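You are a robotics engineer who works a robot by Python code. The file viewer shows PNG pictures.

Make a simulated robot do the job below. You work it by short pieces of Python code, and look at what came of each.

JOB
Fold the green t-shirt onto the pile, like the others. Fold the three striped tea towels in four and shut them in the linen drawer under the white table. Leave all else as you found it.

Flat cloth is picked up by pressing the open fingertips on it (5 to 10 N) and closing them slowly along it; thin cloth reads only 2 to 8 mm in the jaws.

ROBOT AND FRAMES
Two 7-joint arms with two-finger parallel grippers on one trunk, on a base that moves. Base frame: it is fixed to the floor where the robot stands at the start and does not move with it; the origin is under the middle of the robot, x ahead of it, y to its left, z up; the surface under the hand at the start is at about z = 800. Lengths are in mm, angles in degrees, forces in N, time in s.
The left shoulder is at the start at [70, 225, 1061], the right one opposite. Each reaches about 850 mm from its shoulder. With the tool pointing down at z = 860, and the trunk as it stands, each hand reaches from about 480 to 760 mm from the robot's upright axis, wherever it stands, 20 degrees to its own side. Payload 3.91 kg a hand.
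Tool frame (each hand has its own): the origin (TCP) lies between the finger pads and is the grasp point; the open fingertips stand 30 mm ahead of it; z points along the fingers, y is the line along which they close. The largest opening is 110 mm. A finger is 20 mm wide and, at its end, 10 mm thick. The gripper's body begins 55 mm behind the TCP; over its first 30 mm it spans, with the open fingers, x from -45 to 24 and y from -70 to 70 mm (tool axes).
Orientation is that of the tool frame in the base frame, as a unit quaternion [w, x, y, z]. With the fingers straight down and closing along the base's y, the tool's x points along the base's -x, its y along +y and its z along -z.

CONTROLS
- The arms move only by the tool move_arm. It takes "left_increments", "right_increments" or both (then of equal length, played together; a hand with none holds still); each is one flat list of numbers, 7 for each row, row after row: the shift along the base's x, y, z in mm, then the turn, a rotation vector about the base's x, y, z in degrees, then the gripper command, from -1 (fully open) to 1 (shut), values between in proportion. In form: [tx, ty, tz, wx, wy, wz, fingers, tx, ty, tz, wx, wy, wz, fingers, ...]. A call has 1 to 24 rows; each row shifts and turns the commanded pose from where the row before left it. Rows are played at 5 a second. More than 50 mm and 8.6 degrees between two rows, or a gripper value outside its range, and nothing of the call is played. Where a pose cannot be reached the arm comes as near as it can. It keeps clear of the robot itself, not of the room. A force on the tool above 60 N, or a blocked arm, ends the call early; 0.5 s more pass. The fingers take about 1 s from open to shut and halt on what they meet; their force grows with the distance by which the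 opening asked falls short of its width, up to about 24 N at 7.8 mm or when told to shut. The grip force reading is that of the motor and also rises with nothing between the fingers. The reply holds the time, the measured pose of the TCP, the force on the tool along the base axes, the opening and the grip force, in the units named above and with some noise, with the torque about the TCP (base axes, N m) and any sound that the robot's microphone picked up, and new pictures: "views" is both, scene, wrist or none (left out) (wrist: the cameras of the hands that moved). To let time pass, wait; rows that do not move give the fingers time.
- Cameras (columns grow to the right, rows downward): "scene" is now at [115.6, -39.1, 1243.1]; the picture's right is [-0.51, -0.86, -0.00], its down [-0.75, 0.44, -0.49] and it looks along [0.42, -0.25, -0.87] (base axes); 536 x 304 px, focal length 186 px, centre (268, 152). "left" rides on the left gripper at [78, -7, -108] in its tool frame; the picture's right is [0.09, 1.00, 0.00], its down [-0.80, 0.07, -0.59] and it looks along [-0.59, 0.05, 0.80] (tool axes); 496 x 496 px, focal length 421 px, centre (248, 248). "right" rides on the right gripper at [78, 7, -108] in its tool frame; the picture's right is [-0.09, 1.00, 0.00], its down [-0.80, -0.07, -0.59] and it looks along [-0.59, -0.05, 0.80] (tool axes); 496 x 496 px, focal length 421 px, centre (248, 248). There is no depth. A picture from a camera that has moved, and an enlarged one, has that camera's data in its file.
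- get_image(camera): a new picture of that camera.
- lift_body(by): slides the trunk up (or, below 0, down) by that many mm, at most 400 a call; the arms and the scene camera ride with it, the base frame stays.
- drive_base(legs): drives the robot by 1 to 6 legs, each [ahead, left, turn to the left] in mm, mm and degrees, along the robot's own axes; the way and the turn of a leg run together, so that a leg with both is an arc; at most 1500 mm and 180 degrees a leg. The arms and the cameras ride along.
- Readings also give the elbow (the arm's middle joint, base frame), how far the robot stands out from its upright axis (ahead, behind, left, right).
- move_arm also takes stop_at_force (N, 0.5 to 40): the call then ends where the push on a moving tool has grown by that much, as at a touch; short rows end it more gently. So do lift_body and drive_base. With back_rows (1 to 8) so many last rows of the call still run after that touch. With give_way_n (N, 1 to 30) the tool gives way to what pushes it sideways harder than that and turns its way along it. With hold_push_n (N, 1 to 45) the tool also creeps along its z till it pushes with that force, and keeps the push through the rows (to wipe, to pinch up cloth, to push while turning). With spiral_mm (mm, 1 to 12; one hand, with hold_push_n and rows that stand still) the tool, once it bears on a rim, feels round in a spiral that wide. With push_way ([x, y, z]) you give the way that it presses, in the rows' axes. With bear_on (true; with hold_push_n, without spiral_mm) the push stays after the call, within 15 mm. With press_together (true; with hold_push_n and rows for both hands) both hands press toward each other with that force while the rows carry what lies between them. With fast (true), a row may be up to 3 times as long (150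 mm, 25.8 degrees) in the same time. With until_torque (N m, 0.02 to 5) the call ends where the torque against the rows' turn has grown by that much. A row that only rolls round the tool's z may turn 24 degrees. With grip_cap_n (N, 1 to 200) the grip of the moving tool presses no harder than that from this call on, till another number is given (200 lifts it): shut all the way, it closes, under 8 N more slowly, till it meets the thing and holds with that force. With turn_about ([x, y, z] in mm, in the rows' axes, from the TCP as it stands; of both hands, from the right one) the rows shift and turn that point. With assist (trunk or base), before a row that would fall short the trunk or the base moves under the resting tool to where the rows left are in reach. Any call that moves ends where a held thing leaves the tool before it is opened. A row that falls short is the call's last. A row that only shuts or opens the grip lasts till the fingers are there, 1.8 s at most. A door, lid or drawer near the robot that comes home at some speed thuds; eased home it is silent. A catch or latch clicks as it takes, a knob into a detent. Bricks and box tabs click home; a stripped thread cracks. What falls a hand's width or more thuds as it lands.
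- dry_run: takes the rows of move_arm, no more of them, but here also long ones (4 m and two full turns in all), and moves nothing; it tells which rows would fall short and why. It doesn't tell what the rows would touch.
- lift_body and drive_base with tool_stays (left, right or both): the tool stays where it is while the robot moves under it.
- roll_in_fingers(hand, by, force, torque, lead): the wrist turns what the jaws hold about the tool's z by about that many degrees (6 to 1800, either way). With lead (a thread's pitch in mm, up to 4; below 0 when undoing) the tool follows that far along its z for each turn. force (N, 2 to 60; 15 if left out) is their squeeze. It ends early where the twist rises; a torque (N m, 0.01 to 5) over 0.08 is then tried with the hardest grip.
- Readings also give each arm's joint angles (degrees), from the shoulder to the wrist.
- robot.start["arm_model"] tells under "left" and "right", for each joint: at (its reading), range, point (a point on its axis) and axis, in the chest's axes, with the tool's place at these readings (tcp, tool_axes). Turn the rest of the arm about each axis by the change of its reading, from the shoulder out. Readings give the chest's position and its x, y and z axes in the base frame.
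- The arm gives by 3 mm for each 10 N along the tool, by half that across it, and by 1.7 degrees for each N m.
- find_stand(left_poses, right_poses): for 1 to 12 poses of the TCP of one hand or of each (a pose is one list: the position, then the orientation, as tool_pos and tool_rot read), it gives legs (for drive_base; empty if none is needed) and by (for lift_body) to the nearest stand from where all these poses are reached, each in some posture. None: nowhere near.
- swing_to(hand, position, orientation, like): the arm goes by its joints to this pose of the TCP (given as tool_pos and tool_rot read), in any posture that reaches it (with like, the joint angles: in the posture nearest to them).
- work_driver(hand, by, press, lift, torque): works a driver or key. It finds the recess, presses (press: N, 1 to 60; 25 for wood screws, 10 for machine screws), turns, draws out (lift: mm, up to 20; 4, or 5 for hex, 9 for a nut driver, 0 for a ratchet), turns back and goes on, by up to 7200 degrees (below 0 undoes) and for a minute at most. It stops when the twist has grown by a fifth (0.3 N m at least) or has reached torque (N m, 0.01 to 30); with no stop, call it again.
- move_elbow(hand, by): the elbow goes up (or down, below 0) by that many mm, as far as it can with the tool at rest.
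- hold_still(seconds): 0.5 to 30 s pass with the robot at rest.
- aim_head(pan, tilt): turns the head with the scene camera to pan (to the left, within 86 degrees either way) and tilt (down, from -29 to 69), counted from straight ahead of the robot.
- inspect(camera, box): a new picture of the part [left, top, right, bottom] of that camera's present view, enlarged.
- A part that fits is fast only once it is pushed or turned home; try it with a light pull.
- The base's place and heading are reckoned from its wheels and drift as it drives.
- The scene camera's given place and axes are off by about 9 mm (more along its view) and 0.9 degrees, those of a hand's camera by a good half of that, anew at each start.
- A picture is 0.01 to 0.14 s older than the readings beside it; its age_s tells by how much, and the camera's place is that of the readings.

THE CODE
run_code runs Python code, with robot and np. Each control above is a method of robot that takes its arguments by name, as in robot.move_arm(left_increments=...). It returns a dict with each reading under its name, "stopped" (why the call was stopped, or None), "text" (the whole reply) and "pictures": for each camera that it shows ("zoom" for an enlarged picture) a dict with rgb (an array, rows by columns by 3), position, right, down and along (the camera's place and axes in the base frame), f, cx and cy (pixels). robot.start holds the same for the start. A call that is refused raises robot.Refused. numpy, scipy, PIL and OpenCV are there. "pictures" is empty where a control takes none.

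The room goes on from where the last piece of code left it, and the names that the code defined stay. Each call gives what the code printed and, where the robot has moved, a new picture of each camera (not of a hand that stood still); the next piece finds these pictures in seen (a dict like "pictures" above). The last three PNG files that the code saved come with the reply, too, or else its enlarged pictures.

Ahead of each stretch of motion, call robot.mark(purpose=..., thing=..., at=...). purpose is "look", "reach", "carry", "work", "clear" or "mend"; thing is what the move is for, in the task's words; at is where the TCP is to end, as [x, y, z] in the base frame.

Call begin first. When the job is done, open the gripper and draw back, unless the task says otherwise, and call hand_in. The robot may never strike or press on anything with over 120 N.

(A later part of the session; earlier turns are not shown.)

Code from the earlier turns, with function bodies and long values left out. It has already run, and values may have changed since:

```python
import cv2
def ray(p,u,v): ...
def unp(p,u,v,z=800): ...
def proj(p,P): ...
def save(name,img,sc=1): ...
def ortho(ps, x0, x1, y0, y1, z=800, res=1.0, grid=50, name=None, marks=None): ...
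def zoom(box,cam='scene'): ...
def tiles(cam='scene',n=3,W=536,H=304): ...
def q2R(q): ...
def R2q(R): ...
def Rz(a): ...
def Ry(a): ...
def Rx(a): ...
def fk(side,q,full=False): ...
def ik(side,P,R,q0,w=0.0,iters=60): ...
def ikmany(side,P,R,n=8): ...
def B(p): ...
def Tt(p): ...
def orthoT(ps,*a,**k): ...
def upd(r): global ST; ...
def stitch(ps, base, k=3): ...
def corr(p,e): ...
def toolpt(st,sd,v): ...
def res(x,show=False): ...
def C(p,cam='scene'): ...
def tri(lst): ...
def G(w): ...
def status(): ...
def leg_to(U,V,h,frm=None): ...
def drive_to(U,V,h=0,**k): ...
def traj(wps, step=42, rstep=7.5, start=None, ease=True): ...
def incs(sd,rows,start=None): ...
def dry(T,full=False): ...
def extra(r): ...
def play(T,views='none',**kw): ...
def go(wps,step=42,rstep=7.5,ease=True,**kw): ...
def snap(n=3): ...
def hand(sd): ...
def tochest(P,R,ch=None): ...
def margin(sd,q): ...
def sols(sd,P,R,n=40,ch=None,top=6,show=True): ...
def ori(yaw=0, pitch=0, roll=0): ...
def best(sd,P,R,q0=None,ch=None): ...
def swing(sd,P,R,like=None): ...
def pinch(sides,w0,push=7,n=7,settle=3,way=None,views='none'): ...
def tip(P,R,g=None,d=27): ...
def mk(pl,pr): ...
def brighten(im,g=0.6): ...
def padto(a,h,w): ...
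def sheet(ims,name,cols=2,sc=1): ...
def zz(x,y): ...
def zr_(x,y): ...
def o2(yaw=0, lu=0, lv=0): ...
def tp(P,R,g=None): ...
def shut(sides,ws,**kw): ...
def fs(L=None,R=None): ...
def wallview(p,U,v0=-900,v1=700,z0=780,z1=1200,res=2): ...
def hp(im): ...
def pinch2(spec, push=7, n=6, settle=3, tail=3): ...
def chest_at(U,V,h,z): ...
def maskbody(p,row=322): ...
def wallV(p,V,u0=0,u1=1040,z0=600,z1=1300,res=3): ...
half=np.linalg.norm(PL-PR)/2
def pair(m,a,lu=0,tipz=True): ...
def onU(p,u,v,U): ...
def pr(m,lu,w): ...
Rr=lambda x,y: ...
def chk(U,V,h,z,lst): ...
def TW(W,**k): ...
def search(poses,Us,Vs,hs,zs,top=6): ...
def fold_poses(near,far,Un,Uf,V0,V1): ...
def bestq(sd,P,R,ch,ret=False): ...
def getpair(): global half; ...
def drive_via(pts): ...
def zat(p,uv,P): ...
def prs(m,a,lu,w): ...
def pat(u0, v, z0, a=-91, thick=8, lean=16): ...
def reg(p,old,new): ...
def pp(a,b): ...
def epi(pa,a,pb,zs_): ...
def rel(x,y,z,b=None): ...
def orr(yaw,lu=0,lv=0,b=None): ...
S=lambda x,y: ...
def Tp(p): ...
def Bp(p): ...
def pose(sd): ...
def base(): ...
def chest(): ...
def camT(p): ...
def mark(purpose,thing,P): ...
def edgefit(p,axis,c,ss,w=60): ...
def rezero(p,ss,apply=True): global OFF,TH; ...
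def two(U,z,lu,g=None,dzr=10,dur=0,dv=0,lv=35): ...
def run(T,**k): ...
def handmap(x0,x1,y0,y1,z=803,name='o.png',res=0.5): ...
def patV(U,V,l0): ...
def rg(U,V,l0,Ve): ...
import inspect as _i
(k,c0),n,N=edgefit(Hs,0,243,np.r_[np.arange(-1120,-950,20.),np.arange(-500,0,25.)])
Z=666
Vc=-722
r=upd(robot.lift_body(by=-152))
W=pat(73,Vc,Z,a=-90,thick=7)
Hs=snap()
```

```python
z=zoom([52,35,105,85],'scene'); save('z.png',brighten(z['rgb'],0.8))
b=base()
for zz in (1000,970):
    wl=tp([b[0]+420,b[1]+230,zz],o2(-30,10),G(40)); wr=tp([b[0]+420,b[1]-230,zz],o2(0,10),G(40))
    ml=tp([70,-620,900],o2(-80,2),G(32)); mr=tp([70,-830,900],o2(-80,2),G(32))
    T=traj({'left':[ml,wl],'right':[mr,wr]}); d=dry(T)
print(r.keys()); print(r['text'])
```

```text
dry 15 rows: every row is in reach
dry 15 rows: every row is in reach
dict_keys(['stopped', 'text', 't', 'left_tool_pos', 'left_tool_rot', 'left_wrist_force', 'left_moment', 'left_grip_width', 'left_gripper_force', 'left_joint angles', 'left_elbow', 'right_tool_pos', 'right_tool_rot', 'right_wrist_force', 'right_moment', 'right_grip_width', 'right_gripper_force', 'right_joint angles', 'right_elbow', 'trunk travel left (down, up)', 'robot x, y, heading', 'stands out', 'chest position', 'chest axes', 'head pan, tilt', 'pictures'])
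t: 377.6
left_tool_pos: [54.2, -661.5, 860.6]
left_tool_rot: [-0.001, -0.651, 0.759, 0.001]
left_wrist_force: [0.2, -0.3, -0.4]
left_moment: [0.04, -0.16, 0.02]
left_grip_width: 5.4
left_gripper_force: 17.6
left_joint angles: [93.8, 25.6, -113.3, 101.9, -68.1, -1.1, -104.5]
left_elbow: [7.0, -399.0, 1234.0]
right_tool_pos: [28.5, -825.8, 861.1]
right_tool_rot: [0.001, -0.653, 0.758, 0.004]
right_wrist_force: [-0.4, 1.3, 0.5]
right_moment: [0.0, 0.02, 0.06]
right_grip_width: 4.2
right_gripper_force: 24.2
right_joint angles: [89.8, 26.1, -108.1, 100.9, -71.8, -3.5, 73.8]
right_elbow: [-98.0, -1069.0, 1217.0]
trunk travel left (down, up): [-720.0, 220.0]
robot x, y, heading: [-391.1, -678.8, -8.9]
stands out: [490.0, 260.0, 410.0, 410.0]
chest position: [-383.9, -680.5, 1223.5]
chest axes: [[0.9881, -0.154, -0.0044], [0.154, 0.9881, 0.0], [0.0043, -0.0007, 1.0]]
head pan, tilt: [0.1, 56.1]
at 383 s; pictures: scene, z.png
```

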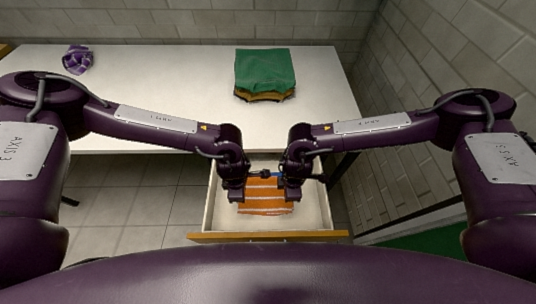

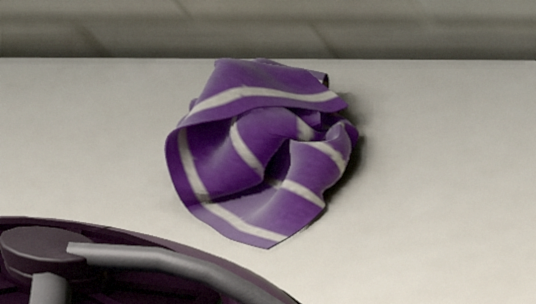

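```python
b=base()
wl=tp([b[0]+410,b[1]+270,985],o2(-45,5),G(34)); wr=tp([b[0]+410,b[1]-250,985],o2(-50,5),G(34))
ml=tp([70,-620,890],o2(-84,2),G(32)); mr=tp([70,-825,890],o2(-84,2),G(32))
mark('clear','orange striped tea towel',wl[0])
run(traj({'left':[ml,wl],'right':[mr,wr]},step=46,rstep=8.2))
mark('reach','purple striped tea towel',[640,510,1015])
r=drive_via([(-200,-280,0),(225,235,0)]); status()
Hs=snap(); save('s.png',Hs['rgb'])
rezero(Hs, np.r_[np.arange(-1050,-500,25.),np.arange(480,700,20.)],apply=False)
```

```text
dry 9 rows: every row is in reach
>> left joints allow a turn about the tool's z of: [90.0, -250.0] | right joints allow a turn about the tool's z of: [150.0, -190.0]
left P [ 625.8  546.4 1015.3] z [ 0.08  0.   -1.  ] y [-0.69 -0.72 -0.06] w 33.6 gf 0.0 F [ 0.7  0.4 -0.1] q [ 130   65 -124  126  -81   10  -77]
right P [ 637.7   26.6 1015. ] z [ 0.09  0.   -1.  ] y [-0.75 -0.66 -0.07] w 33.3 gf 0.1 F [ 1.   0.3 -0.5] q [ 130   58 -125  126  -76   12   23]
base [224.9 265.6   0.4] chest z 1224.7 t 392.0 stopped None
Traceback (most recent call last):
  File "code136", line 9, in <module>
    rezero(Hs, np.r_[np.arange(-1050,-500,25.),np.arange(480,700,20.)],apply=False)
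    ~~~~~~^^^^^^^^^^^^^^^^^^^^^^^^^^^^^^^^^^^^^^^^^^^^^^^^^^^^^^^^^^^^^^^^^^^^^^^^^
  File "code109", line 19, in rezero
    (k,c0),n,N=edgefit(p,0,243,ss); a=-np.degrees(np.arctan(k)); print('near edge',round(a,2),round(c0,1),n,N)
               ~~~~~~~^^^^^^^^^^^^
  File "code109", line 12, in edgefit
    pts=np.array(pts); x_=pts[:,1-axis]; y_=pts[:,axis]; bestk=None
                          ~~~^^^^^^^^^^
IndexError: too many indices for array: array is 1-dimensional, but 2 were indexed
at 392 s; pictures: scene, right, left, s.png
```

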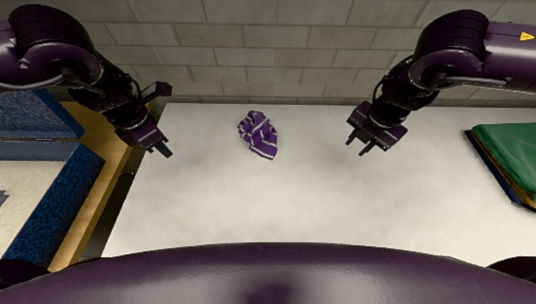

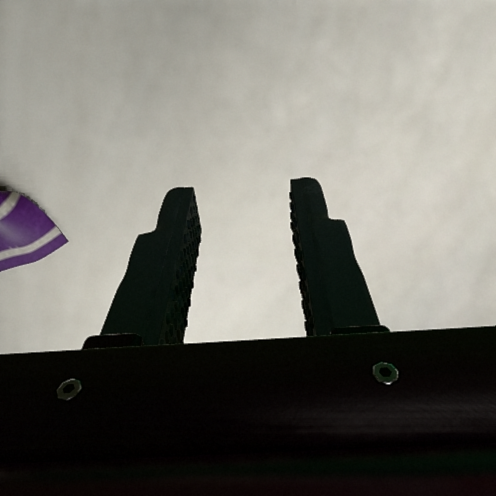

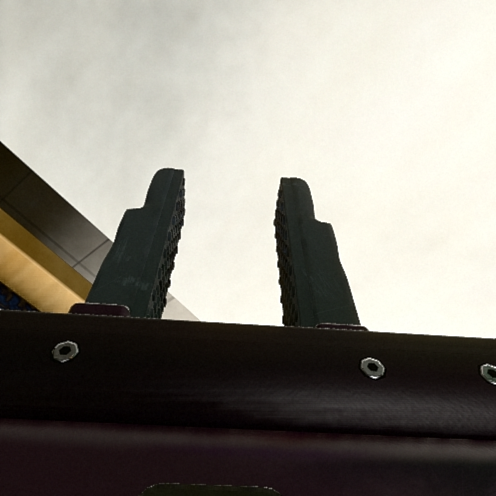

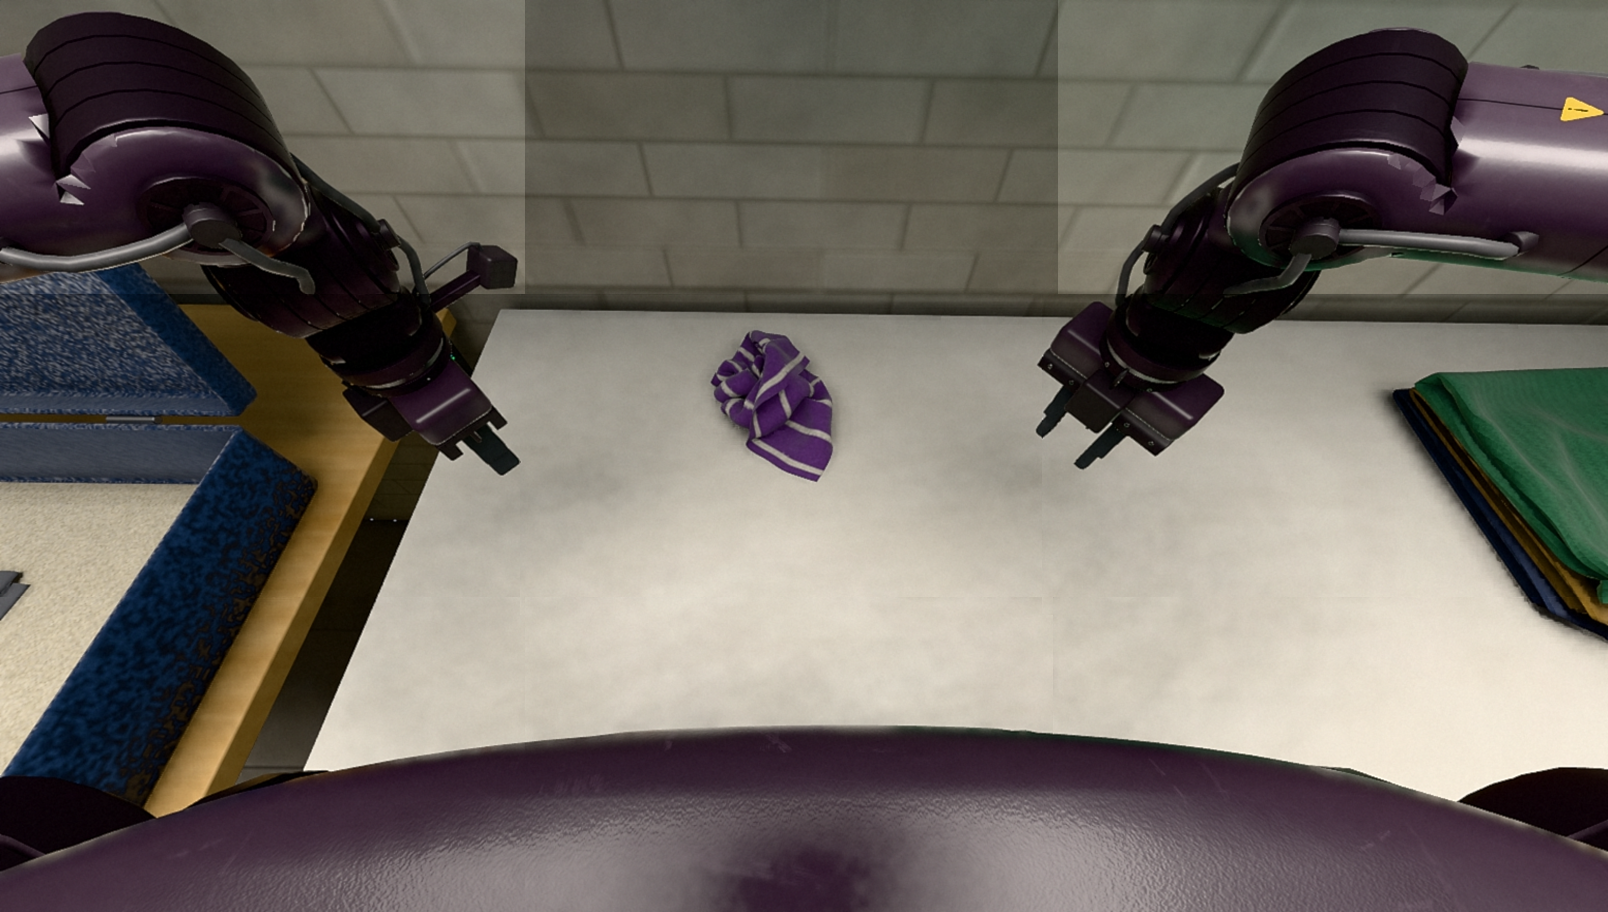

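```python
z=zoom([225,102,295,168],'scene'); Z1=z
save('z.png',cv2.resize(brighten(z['rgb'],0.65),None,fx=2.5,fy=2.5,interpolation=cv2.INTER_CUBIC))
ortho(Hs,500,1050,0,780,z=799,res=0.8,grid=50,name='o.png')
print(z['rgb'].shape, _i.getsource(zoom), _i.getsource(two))
```

```text
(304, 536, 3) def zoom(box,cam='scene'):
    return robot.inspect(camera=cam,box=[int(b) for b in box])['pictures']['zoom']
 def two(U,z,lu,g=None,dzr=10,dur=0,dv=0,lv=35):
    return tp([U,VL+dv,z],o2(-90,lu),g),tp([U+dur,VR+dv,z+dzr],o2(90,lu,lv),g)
at 392 s; pictures: z.png, o.png
```

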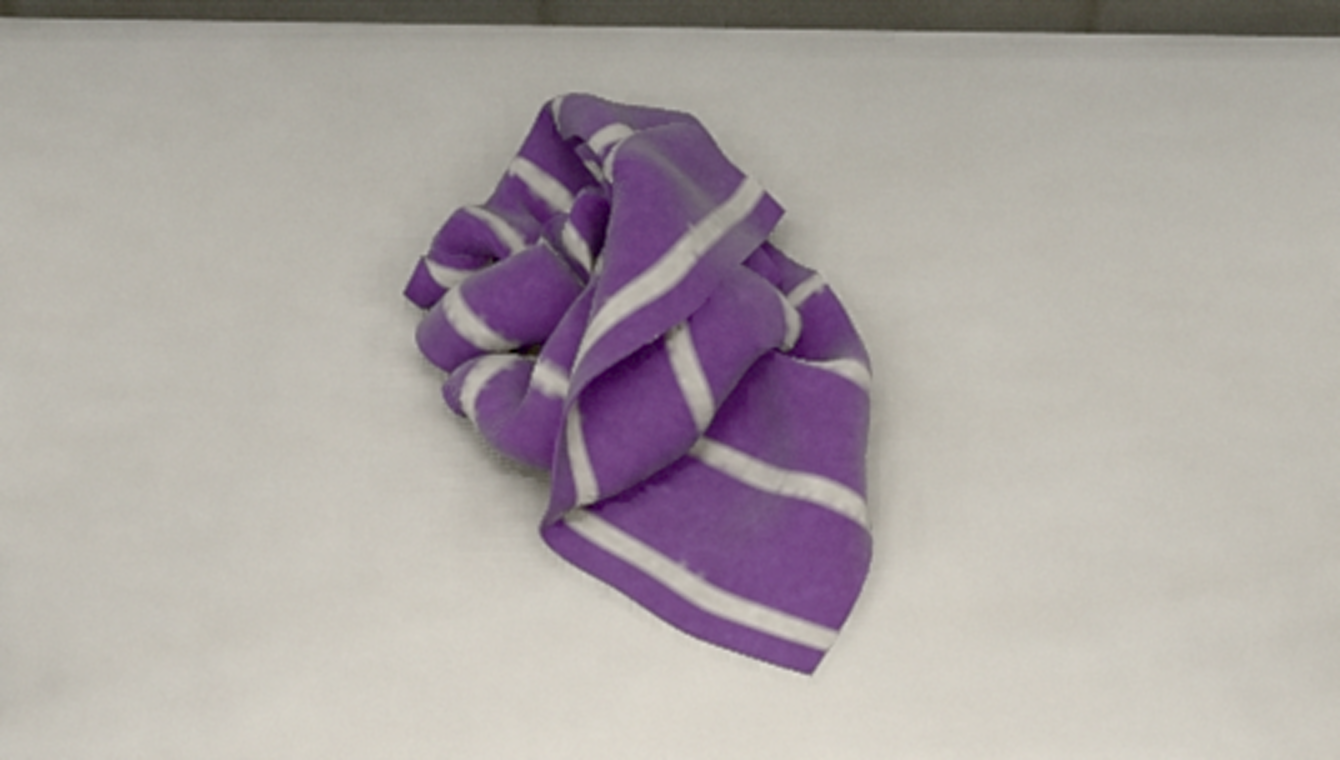

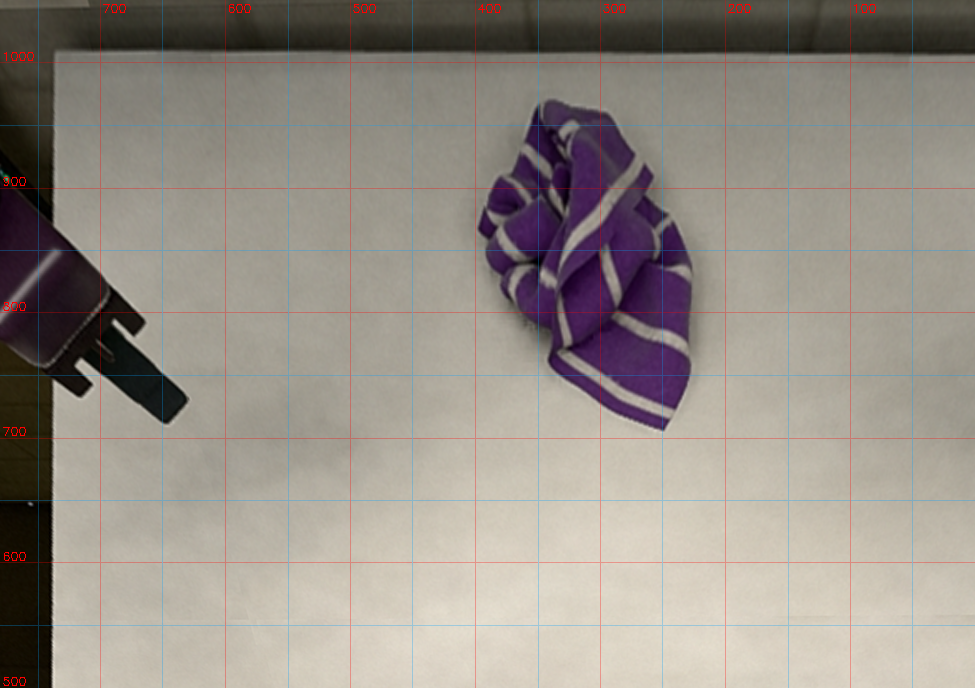

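```python
wl=tp([825,400,915],o2(-25,12),G(34)); wr=tp([770,175,935],o2(20,10),G(34))
mark('reach','purple striped tea towel',wl[0])
run(traj({'left':[wl],'right':[wr]},step=40)); status()
hl=hand('left'); hr=hand('right')
save('h.png',np.hstack([cv2.resize(brighten(hl['rgb'],0.7),None,fx=1.6,fy=1.6),cv2.resize(brighten(hr['rgb'],0.55),None,fx=1.6,fy=1.6)]))
```

```text
dry 11 rows: every row is in reach
>> left joints allow a turn about the tool's z of: [130.0, -240.0] | right joints allow a turn about the tool's z of: [220.0, -150.0]
left P [819.9 400.3 944. ] z [ 0.21 -0.   -0.98] y [-0.42 -0.9  -0.09] w 33.6 gf 0.1 F [-0.7  1.  -0.3] q [ 106   23 -118   82  -63    6  -56]
right P [765.4 174.9 964.8] z [ 0.18 -0.   -0.98] y [ 0.33 -0.94  0.06] w 33.3 gf 0.1 F [ 0.4 -0.1  0.2] q [ 117   20 -126   96  -58   12  -35]
base [225.  265.7   0.4] chest z 1224.9 t 395.4 stopped None
at 395 s; pictures: scene, right, left, h.png
```

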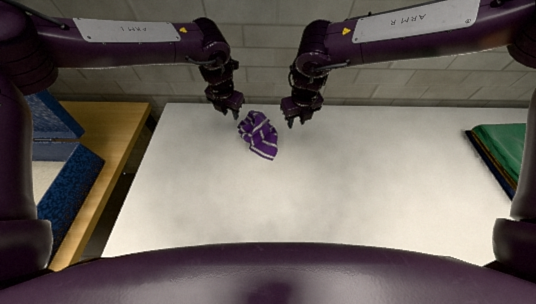

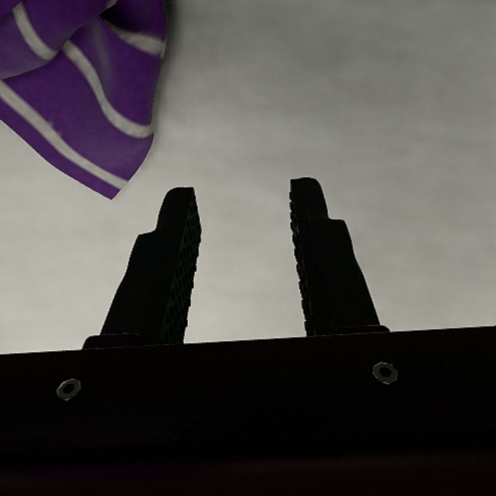

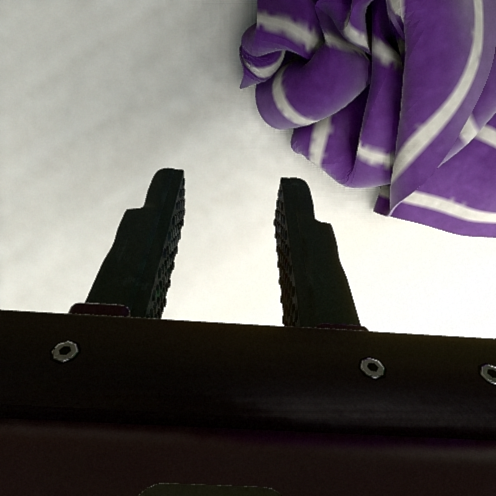

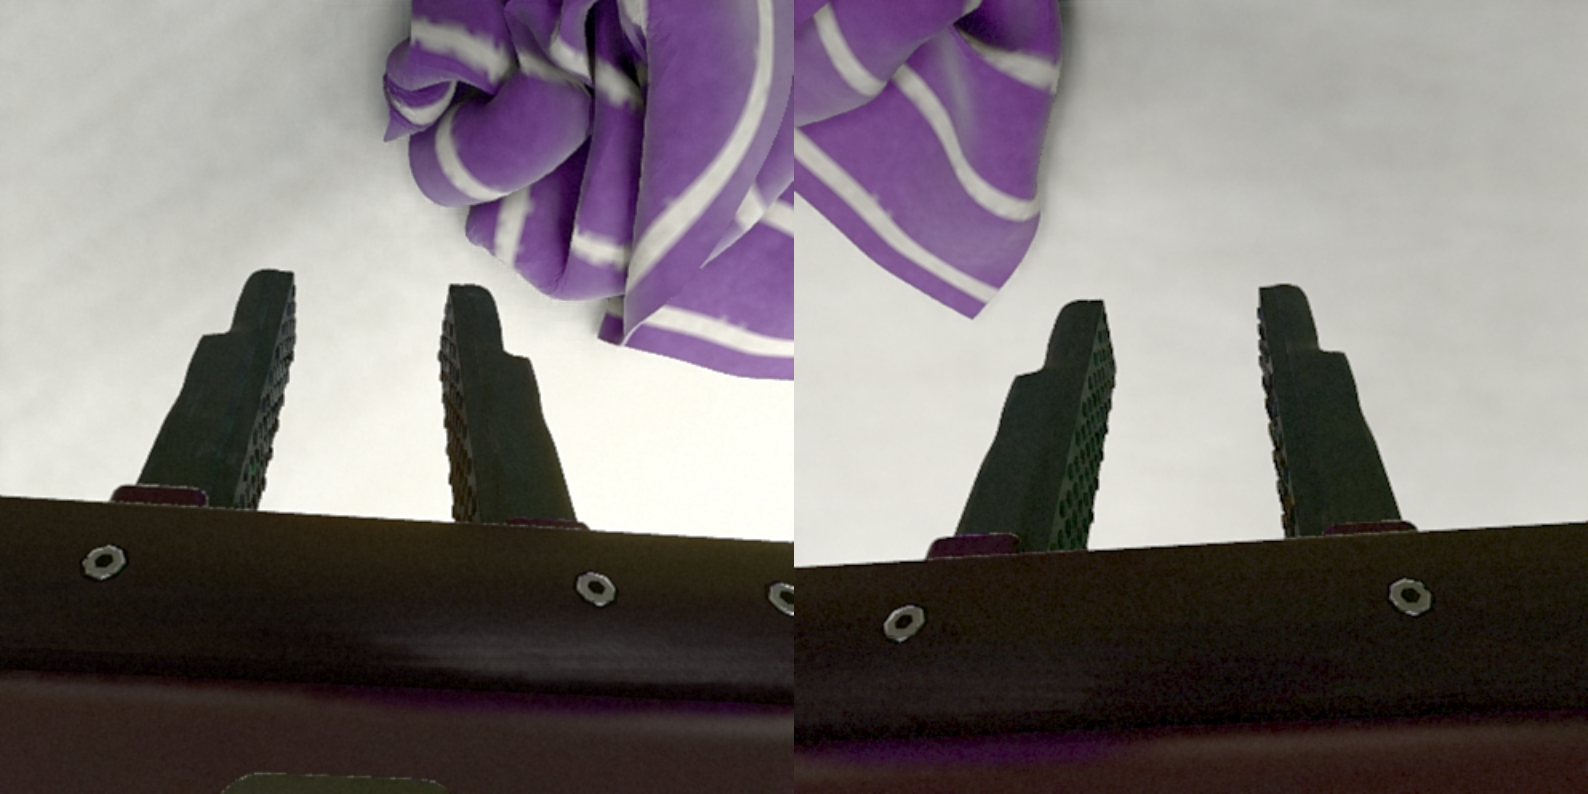

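```python
a=zoom([225,0,345,120],'left'); b=zoom([300,0,496,196],'left'); c=zoom([232,106,284,136],'scene')
sheet([brighten(a['rgb'],0.65),brighten(b['rgb'],0.65)],'z.png',2,1.5)
save('z2.png',cv2.resize(brighten(c['rgb'],0.6),None,fx=2.5,fy=2.5,interpolation=cv2.INTER_CUBIC))
```

```text
tile 496 496
at 395 s; pictures: z.png, z2.png
```

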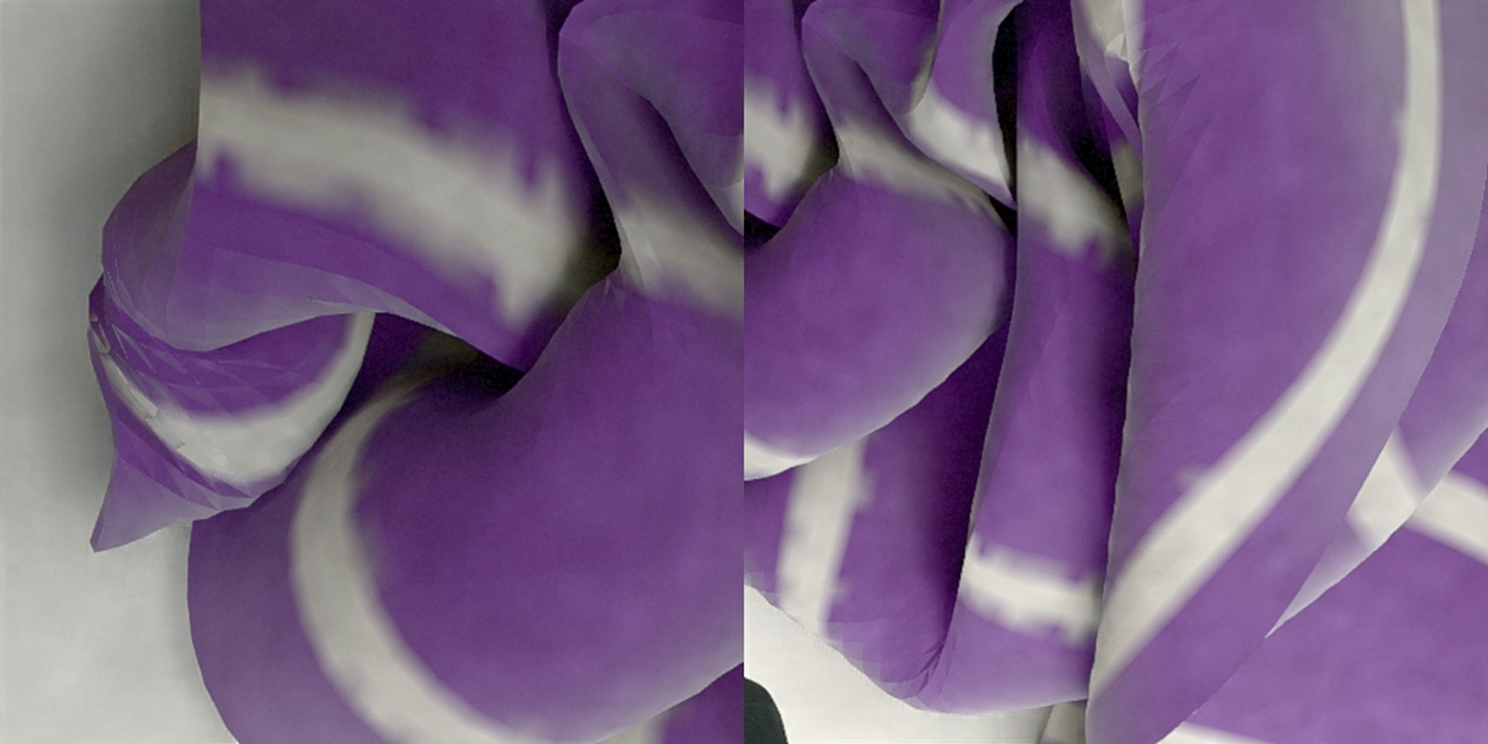

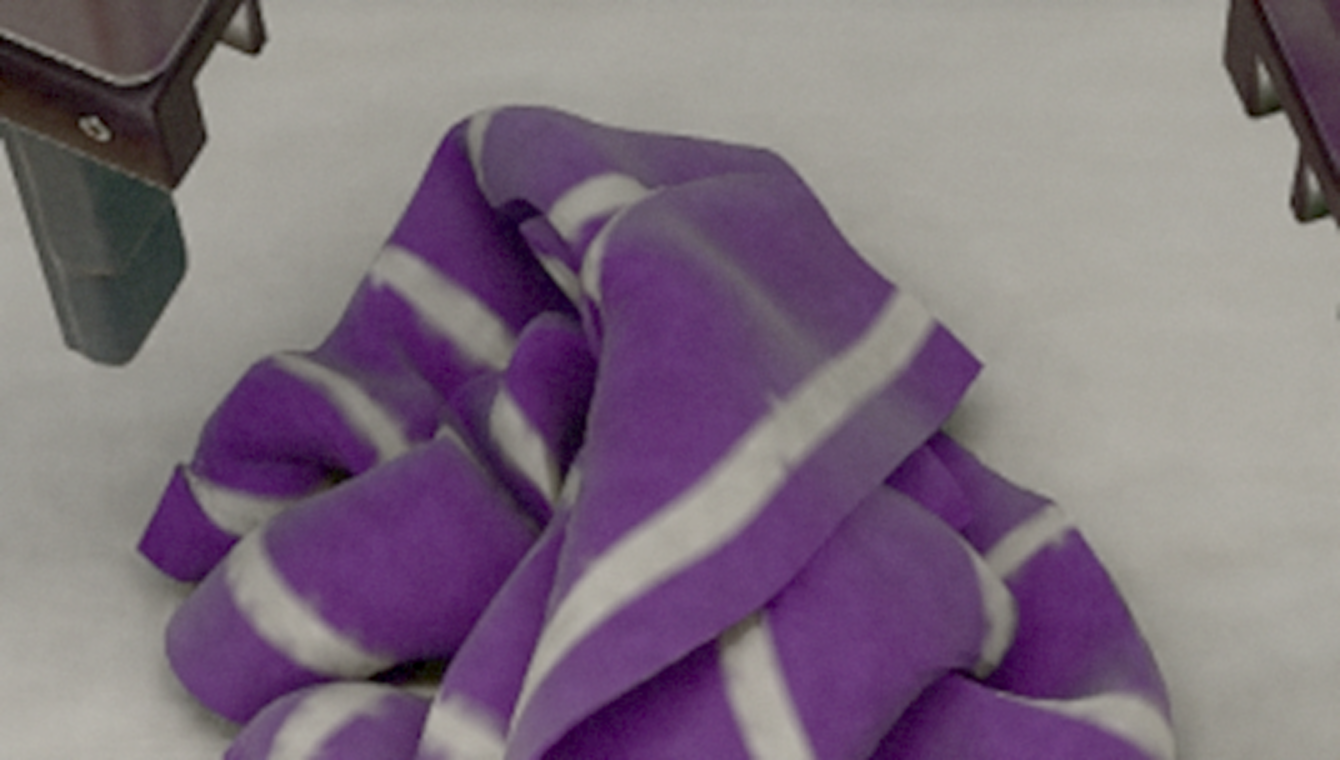

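```python
ca=C(a,'left'); cb=C(b,'left'); cc=C(c,'scene')
print('X',tri([(ca,(92/1.5,549/1.5)),(cc,(139/2.5,548/2.5))]))
print('X stripe end',tri([(ca,(95/1.5,325/1.5)),(cc,(188/2.5,470/2.5))]))
print('stripe6 end',tri([(ca,(200/1.5,115/1.5)),(cc,(280/2.5,357/2.5))]))
print('X margin bottom',tri([(ca,(190/1.5,520/1.5)),(cc,(200/2.5,580/2.5))]))
print('lobe',tri([(ca,(190/1.5,600/1.5)),(cc,(167/2.5,640/2.5))]))
for zz in (820,840,860,880): print('B',zz,unp(cc,983/2.5,365/2.5,zz), 'kink',unp(cc,780/2.5,155/2.5,zz),'long',unp(cc,770/2.5,595/2.5,zz))
print('stripe1 nick',tri([(cb,((1185-744)/1.5,478/1.5)),(cc,(570/2.5,610/2.5))]))
print(cc['position'],ca['position'])
```

```text
X (array([856.8, 395.9, 811. ]), [1.0, 0.3])
X stripe end (array([874.1, 389.3, 810.4]), [0.2, 0.1])
stripe6 end (array([885.4, 374. , 825.8]), [6.3, 1.8])
X margin bottom (array([855.8, 386.9, 804.1]), [2.9, 1.0])
lobe (array([848.5, 391.1, 797.4]), [6.6, 2.3])
B 820 [890.7 257.2 820. ] kink [938.3 291.9 820. ] long [840.9 291.7 820. ]
B 840 [872.6 257.7 840. ] kink [918.5 291.3 840. ] long [824.5 291.1 840. ]
B 860 [854.5 258.3 860. ] kink [898.8 290.7 860. ] long [808.1 290.5 860. ]
B 880 [836.3 258.9 880. ] kink [879.1 290.1 880. ] long [791.6 289.9 880. ]
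stripe1 nick (array([813.4, 319.2, 850.4]), [12.2, 5.5])
[ 356.6  273.9 1409.5] [ 868.   368.1 1064.2]
at 395 s; pictures: none, as the robot has not moved
```

```python
Rb=o2(0,0,42)
wr=tp([856,205,895],Rb,G(44))
mark('reach','purple striped tea towel',wr[0])
run(traj({'right':[wr]},step=35)); status()
hr=hand('right'); a2=zoom([60,0,360,300],'right'); c2=zoom([240,104,300,144],'scene')
save('z.png',cv2.resize(brighten(a2['rgb'],0.55),None,fx=2,fy=2)); save('z2.png',cv2.resize(brighten(c2['rgb'],0.6),None,fx=2.5,fy=2.5))
```

```text
dry 8 rows: every row is in reach
>> right joints allow a turn about the tool's z of: [250.0, -160.0]
left P [819.8 400.2 944.2] z [ 0.21 -0.   -0.98] y [-0.42 -0.9  -0.09] w 33.6 gf 0.1 F [-0.1  0.8  0.3] q [ 106   24 -118   83  -63    6  -56]
right P [855.8 184.6 917.6] z [ 0.    0.67 -0.74] y [ 0.01 -0.74 -0.67] w 45.1 gf 0.2 F [0.3 1.  1.4] q [  91   28 -114   62  -36   42  -38]
base [225.  265.7   0.4] chest z 1224.9 t 397.6 stopped None
at 398 s; pictures: scene, right, z.png, z2.png
```

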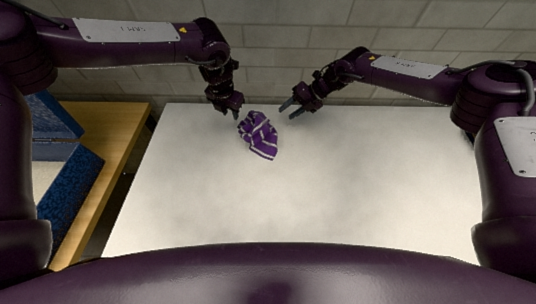

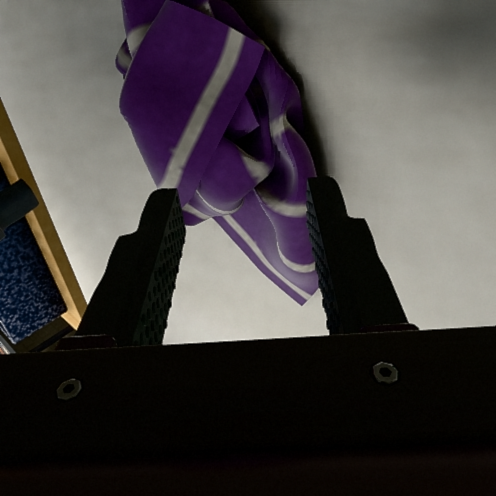

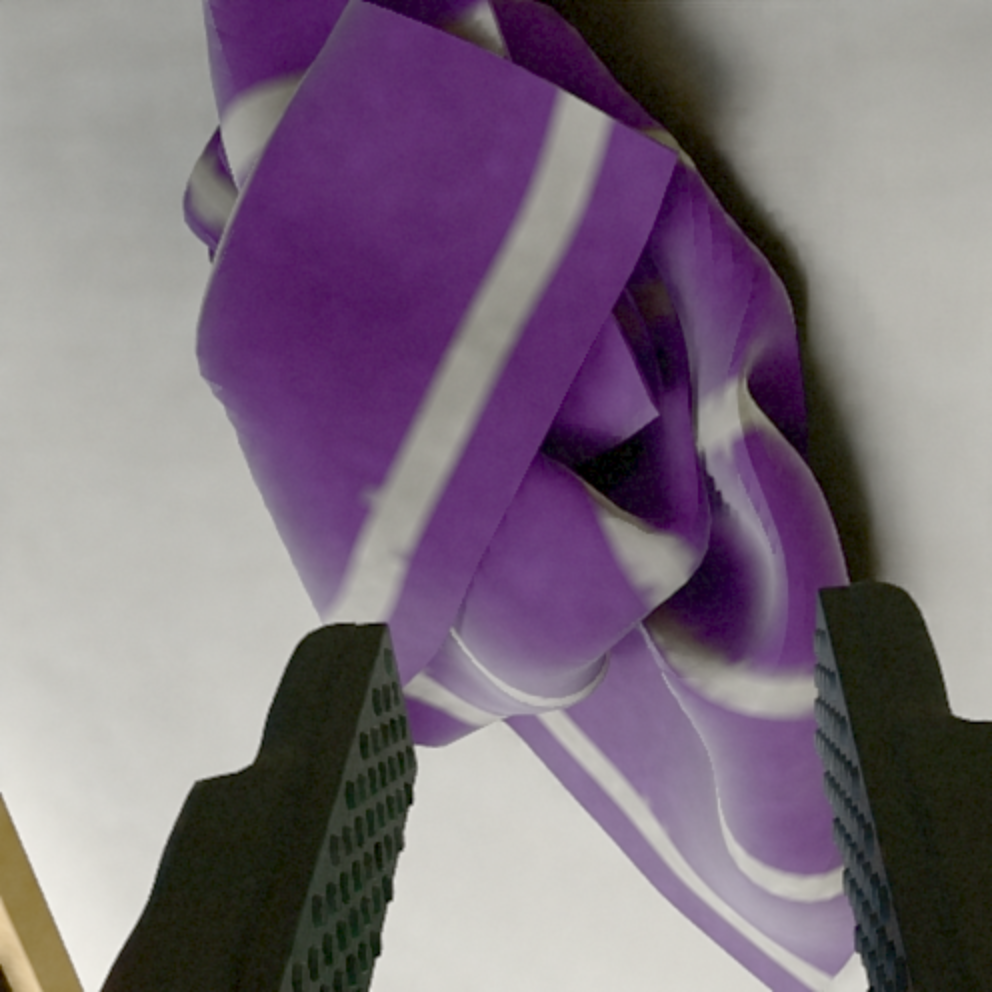

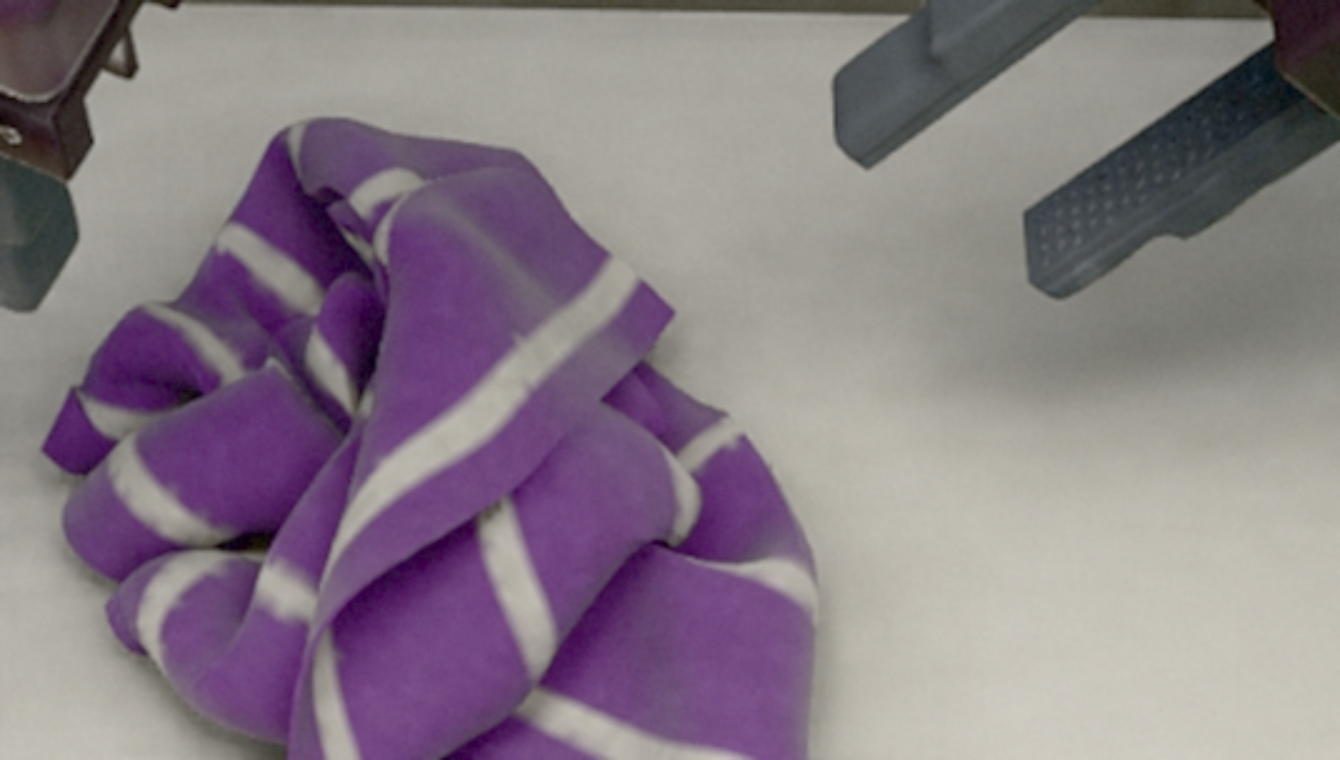

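```python
cr=C(a2,'right'); cs=C(c2,'scene')
def t2(n,p,q): 
    P,e=tri([(cr,(p[0]/2,p[1]/2)),(cs,(q[0]/2.5,q[1]/2.5))]); print(n,P,e); return P
PB=t2('B',(677,153),(676,313))
PS=t2('stripe end',(586,105),(624,268))
PK=t2('kink',(356,0),(520,152))
PN=t2('nick',(368,494),(515,335))
PN2=t2('nick2',(398,553),(520,385))
PD=t2('under corner',(659,413),(625,410))
PE=t2('fold under',(640,625),(655,545))
PF=t2('edge-heap cross',(540,455),(600,400))
```

```text
B [891.7 257.1 818.5] [0.2, 0.1]
stripe end [898.8 268.8 825.1] [0.0, 0.0]
kink [914.6 292.2 845.3] [2.2, 1.1]
nick [846.1 291.3 861.6] [0.2, 0.1]
nick2 [834.8 290.  858.9] [0.6, 0.4]
under corner [854.7 264.9 823.8] [14.2, 8.7]
fold under [816.4 261.9 830.4] [0.6, 0.4]
edge-heap cross [848.5 273.6 838.6] [0.7, 0.5]
at 398 s; pictures: none, as the robot has not moved
```

```python
Rb=o2(0,0,57); yv=np.array([0,np.cos(np.radians(57)),np.sin(np.radians(57))])
def sc(E,w): return tp(np.array(E,float)+yv*w/2,Rb,G(w))
W=[sc([890,225,825],56),sc([893,246,811.5],56),sc([893,265,811],56)]
W2=[sc([894,262,828],50),sc([895,259,846],44),sc([895,271,850],38)]
mark('reach','purple striped tea towel',W2[-1][0])
run(traj({'right':W},step=16,rstep=5)); status()
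a3=zoom([130,60,400,330],'right'); c3=zoom([245,106,295,136],'scene')
sheet([brighten(a3['rgb'],0.5),brighten(c3['rgb'],0.6)],'z.png',2,1.6)
```

```text
dry 9 rows: every row is in reach
>> right joints allow a turn about the tool's z of: [210.0, -180.0]
left P [819.9 400.4 944. ] z [ 0.21 -0.   -0.98] y [-0.42 -0.9  -0.09] w 33.6 gf 0.1 F [-0.6  1.5  0.9] q [ 106   24 -118   83  -63    6  -56]
right P [895.5 254.9 849.9] z [-0.    0.84 -0.54] y [-0.   -0.54 -0.84] w 55.0 gf 0.0 F [-0.6  0.9 -0.2] q [  72    6 -112   22  -20   62  -36]
base [225.  265.7   0.4] chest z 1224.9 t 399.9 stopped None
tile 536 496
at 400 s; pictures: scene, right, z.png
```

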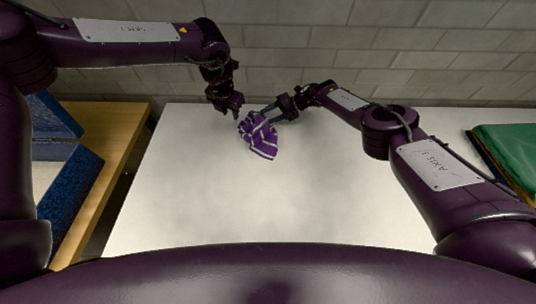

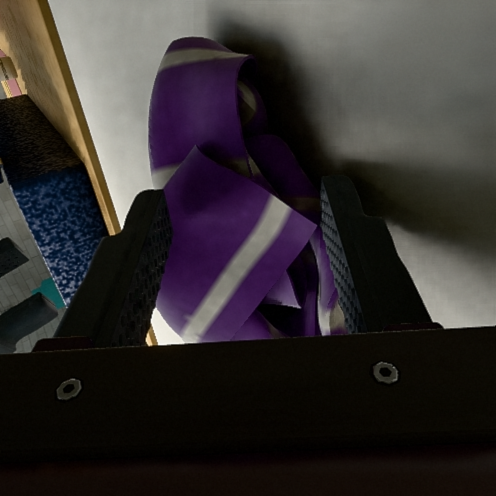

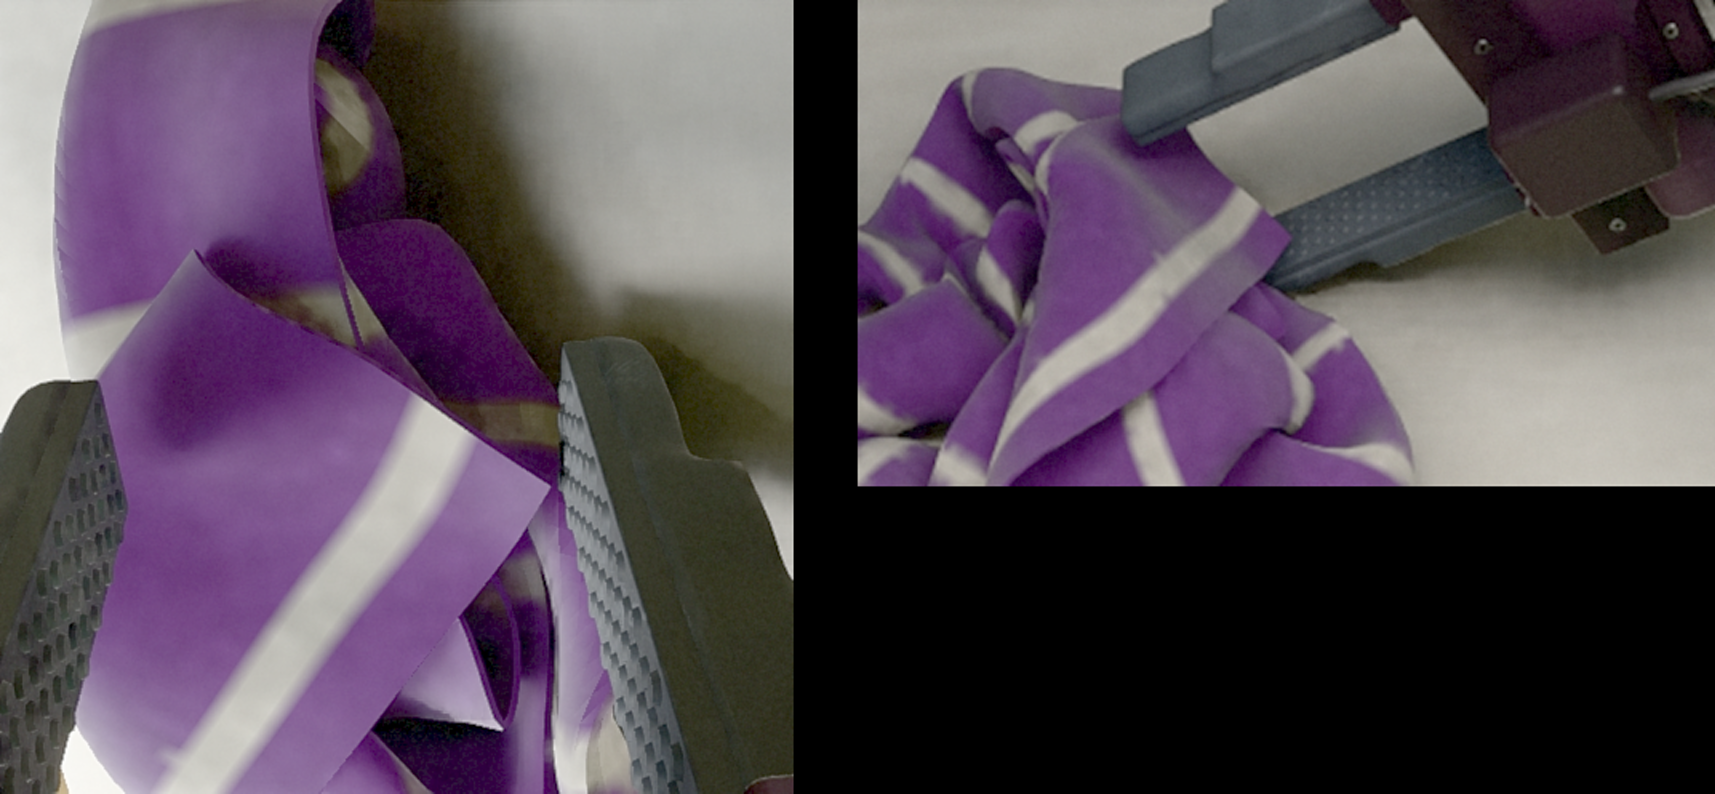

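```python
W2=[sc([892,262,828],50),sc([893,259,845],44),sc([893,270,849],38)]
run(traj({'right':W2},step=11,rstep=5)); status()
a3=zoom([130,60,400,330],'right'); c3=zoom([245,102,295,132],'scene')
sheet([brighten(a3['rgb'],0.5),brighten(c3['rgb'],0.6)],'z.png',2,1.6)
```

```text
dry 5 rows: every row is in reach
>> right joints allow a turn about the tool's z of: [230.0, -200.0]
left P [819.9 400.2 944. ] z [ 0.21 -0.   -0.98] y [-0.42 -0.9  -0.09] w 33.6 gf 0.1 F [-0.9  1.2  0.8] q [ 106   24 -118   83  -63    6  -56]
right P [890.4 255.4 882.6] z [-0.    0.84 -0.54] y [-0.   -0.54 -0.84] w 37.1 gf 0.1 F [0.3 0.9 0.8] q [  77   14 -108   36  -25   55  -38]
base [225.  265.7   0.4] chest z 1224.9 t 402.2 stopped None
tile 536 496
at 402 s; pictures: scene, right, z.png
```

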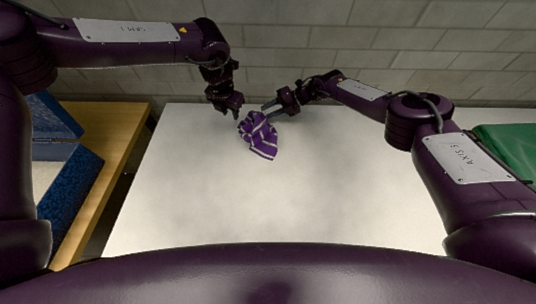

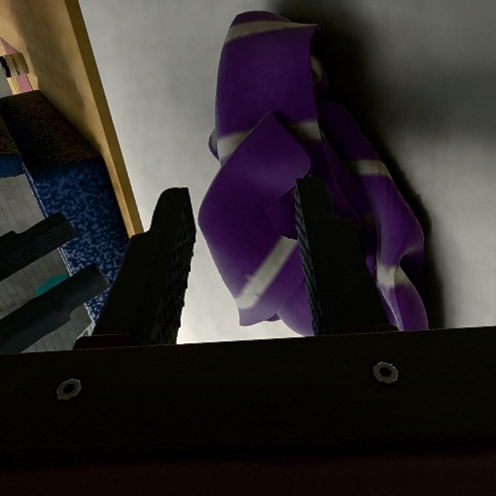

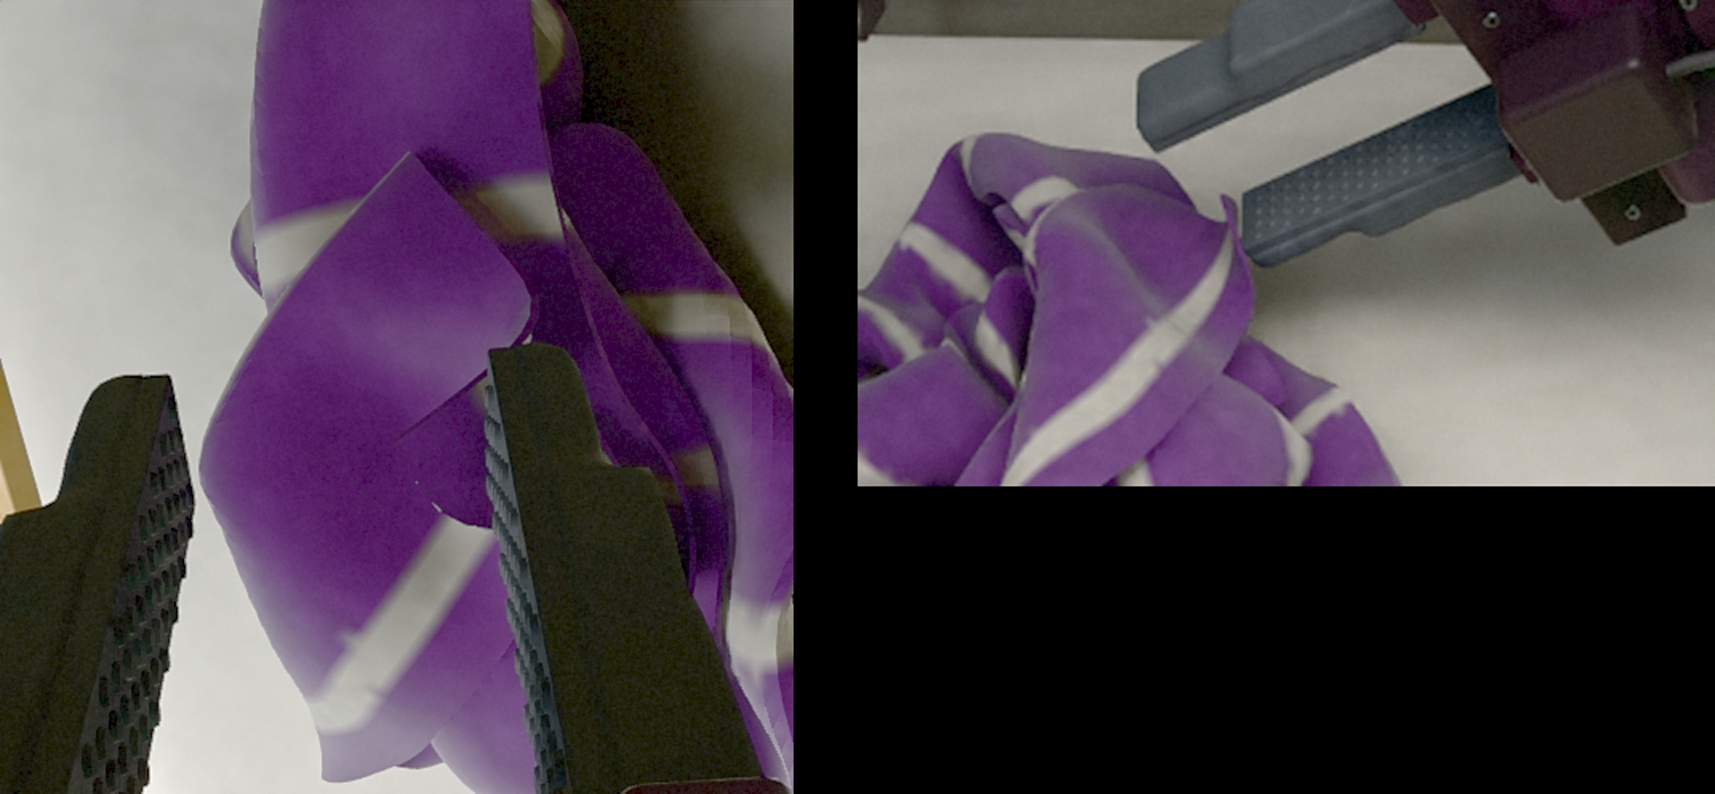

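```python
a4=zoom([235,150,335,260],'right'); c4=zoom([258,108,274,120],'scene')
sheet([brighten(a4['rgb'],0.45),brighten(c4['rgb'],0.6)],'z.png',2,1.6)
cr=C(a3,'right'); cs=C(c3,'scene')
for p in [(395,442),(410,470),(435,510)]:
    print(tri([(cr,(p[0]/1.6,p[1]/1.6)),(cs,((1227-858)/1.6,195/1.6))]))
P,R=pose('right'); print('lower tip edge',P+30*R[:,2]+18.5*R[:,1], 'upper',P+30*R[:,2]-18.5*R[:,1])
```

```text
tile 536 496
(array([888.6, 275. , 860.7]), [4.1, 2.1])
(array([886.4, 273.8, 861.2]), [4.6, 2.3])
(array([883.4, 271.8, 861.8]), [17.9, 9.2])
lower tip edge [890.3 270.6 850.8] upper [890.4 290.6 881.9]
at 402 s; pictures: z.png
```

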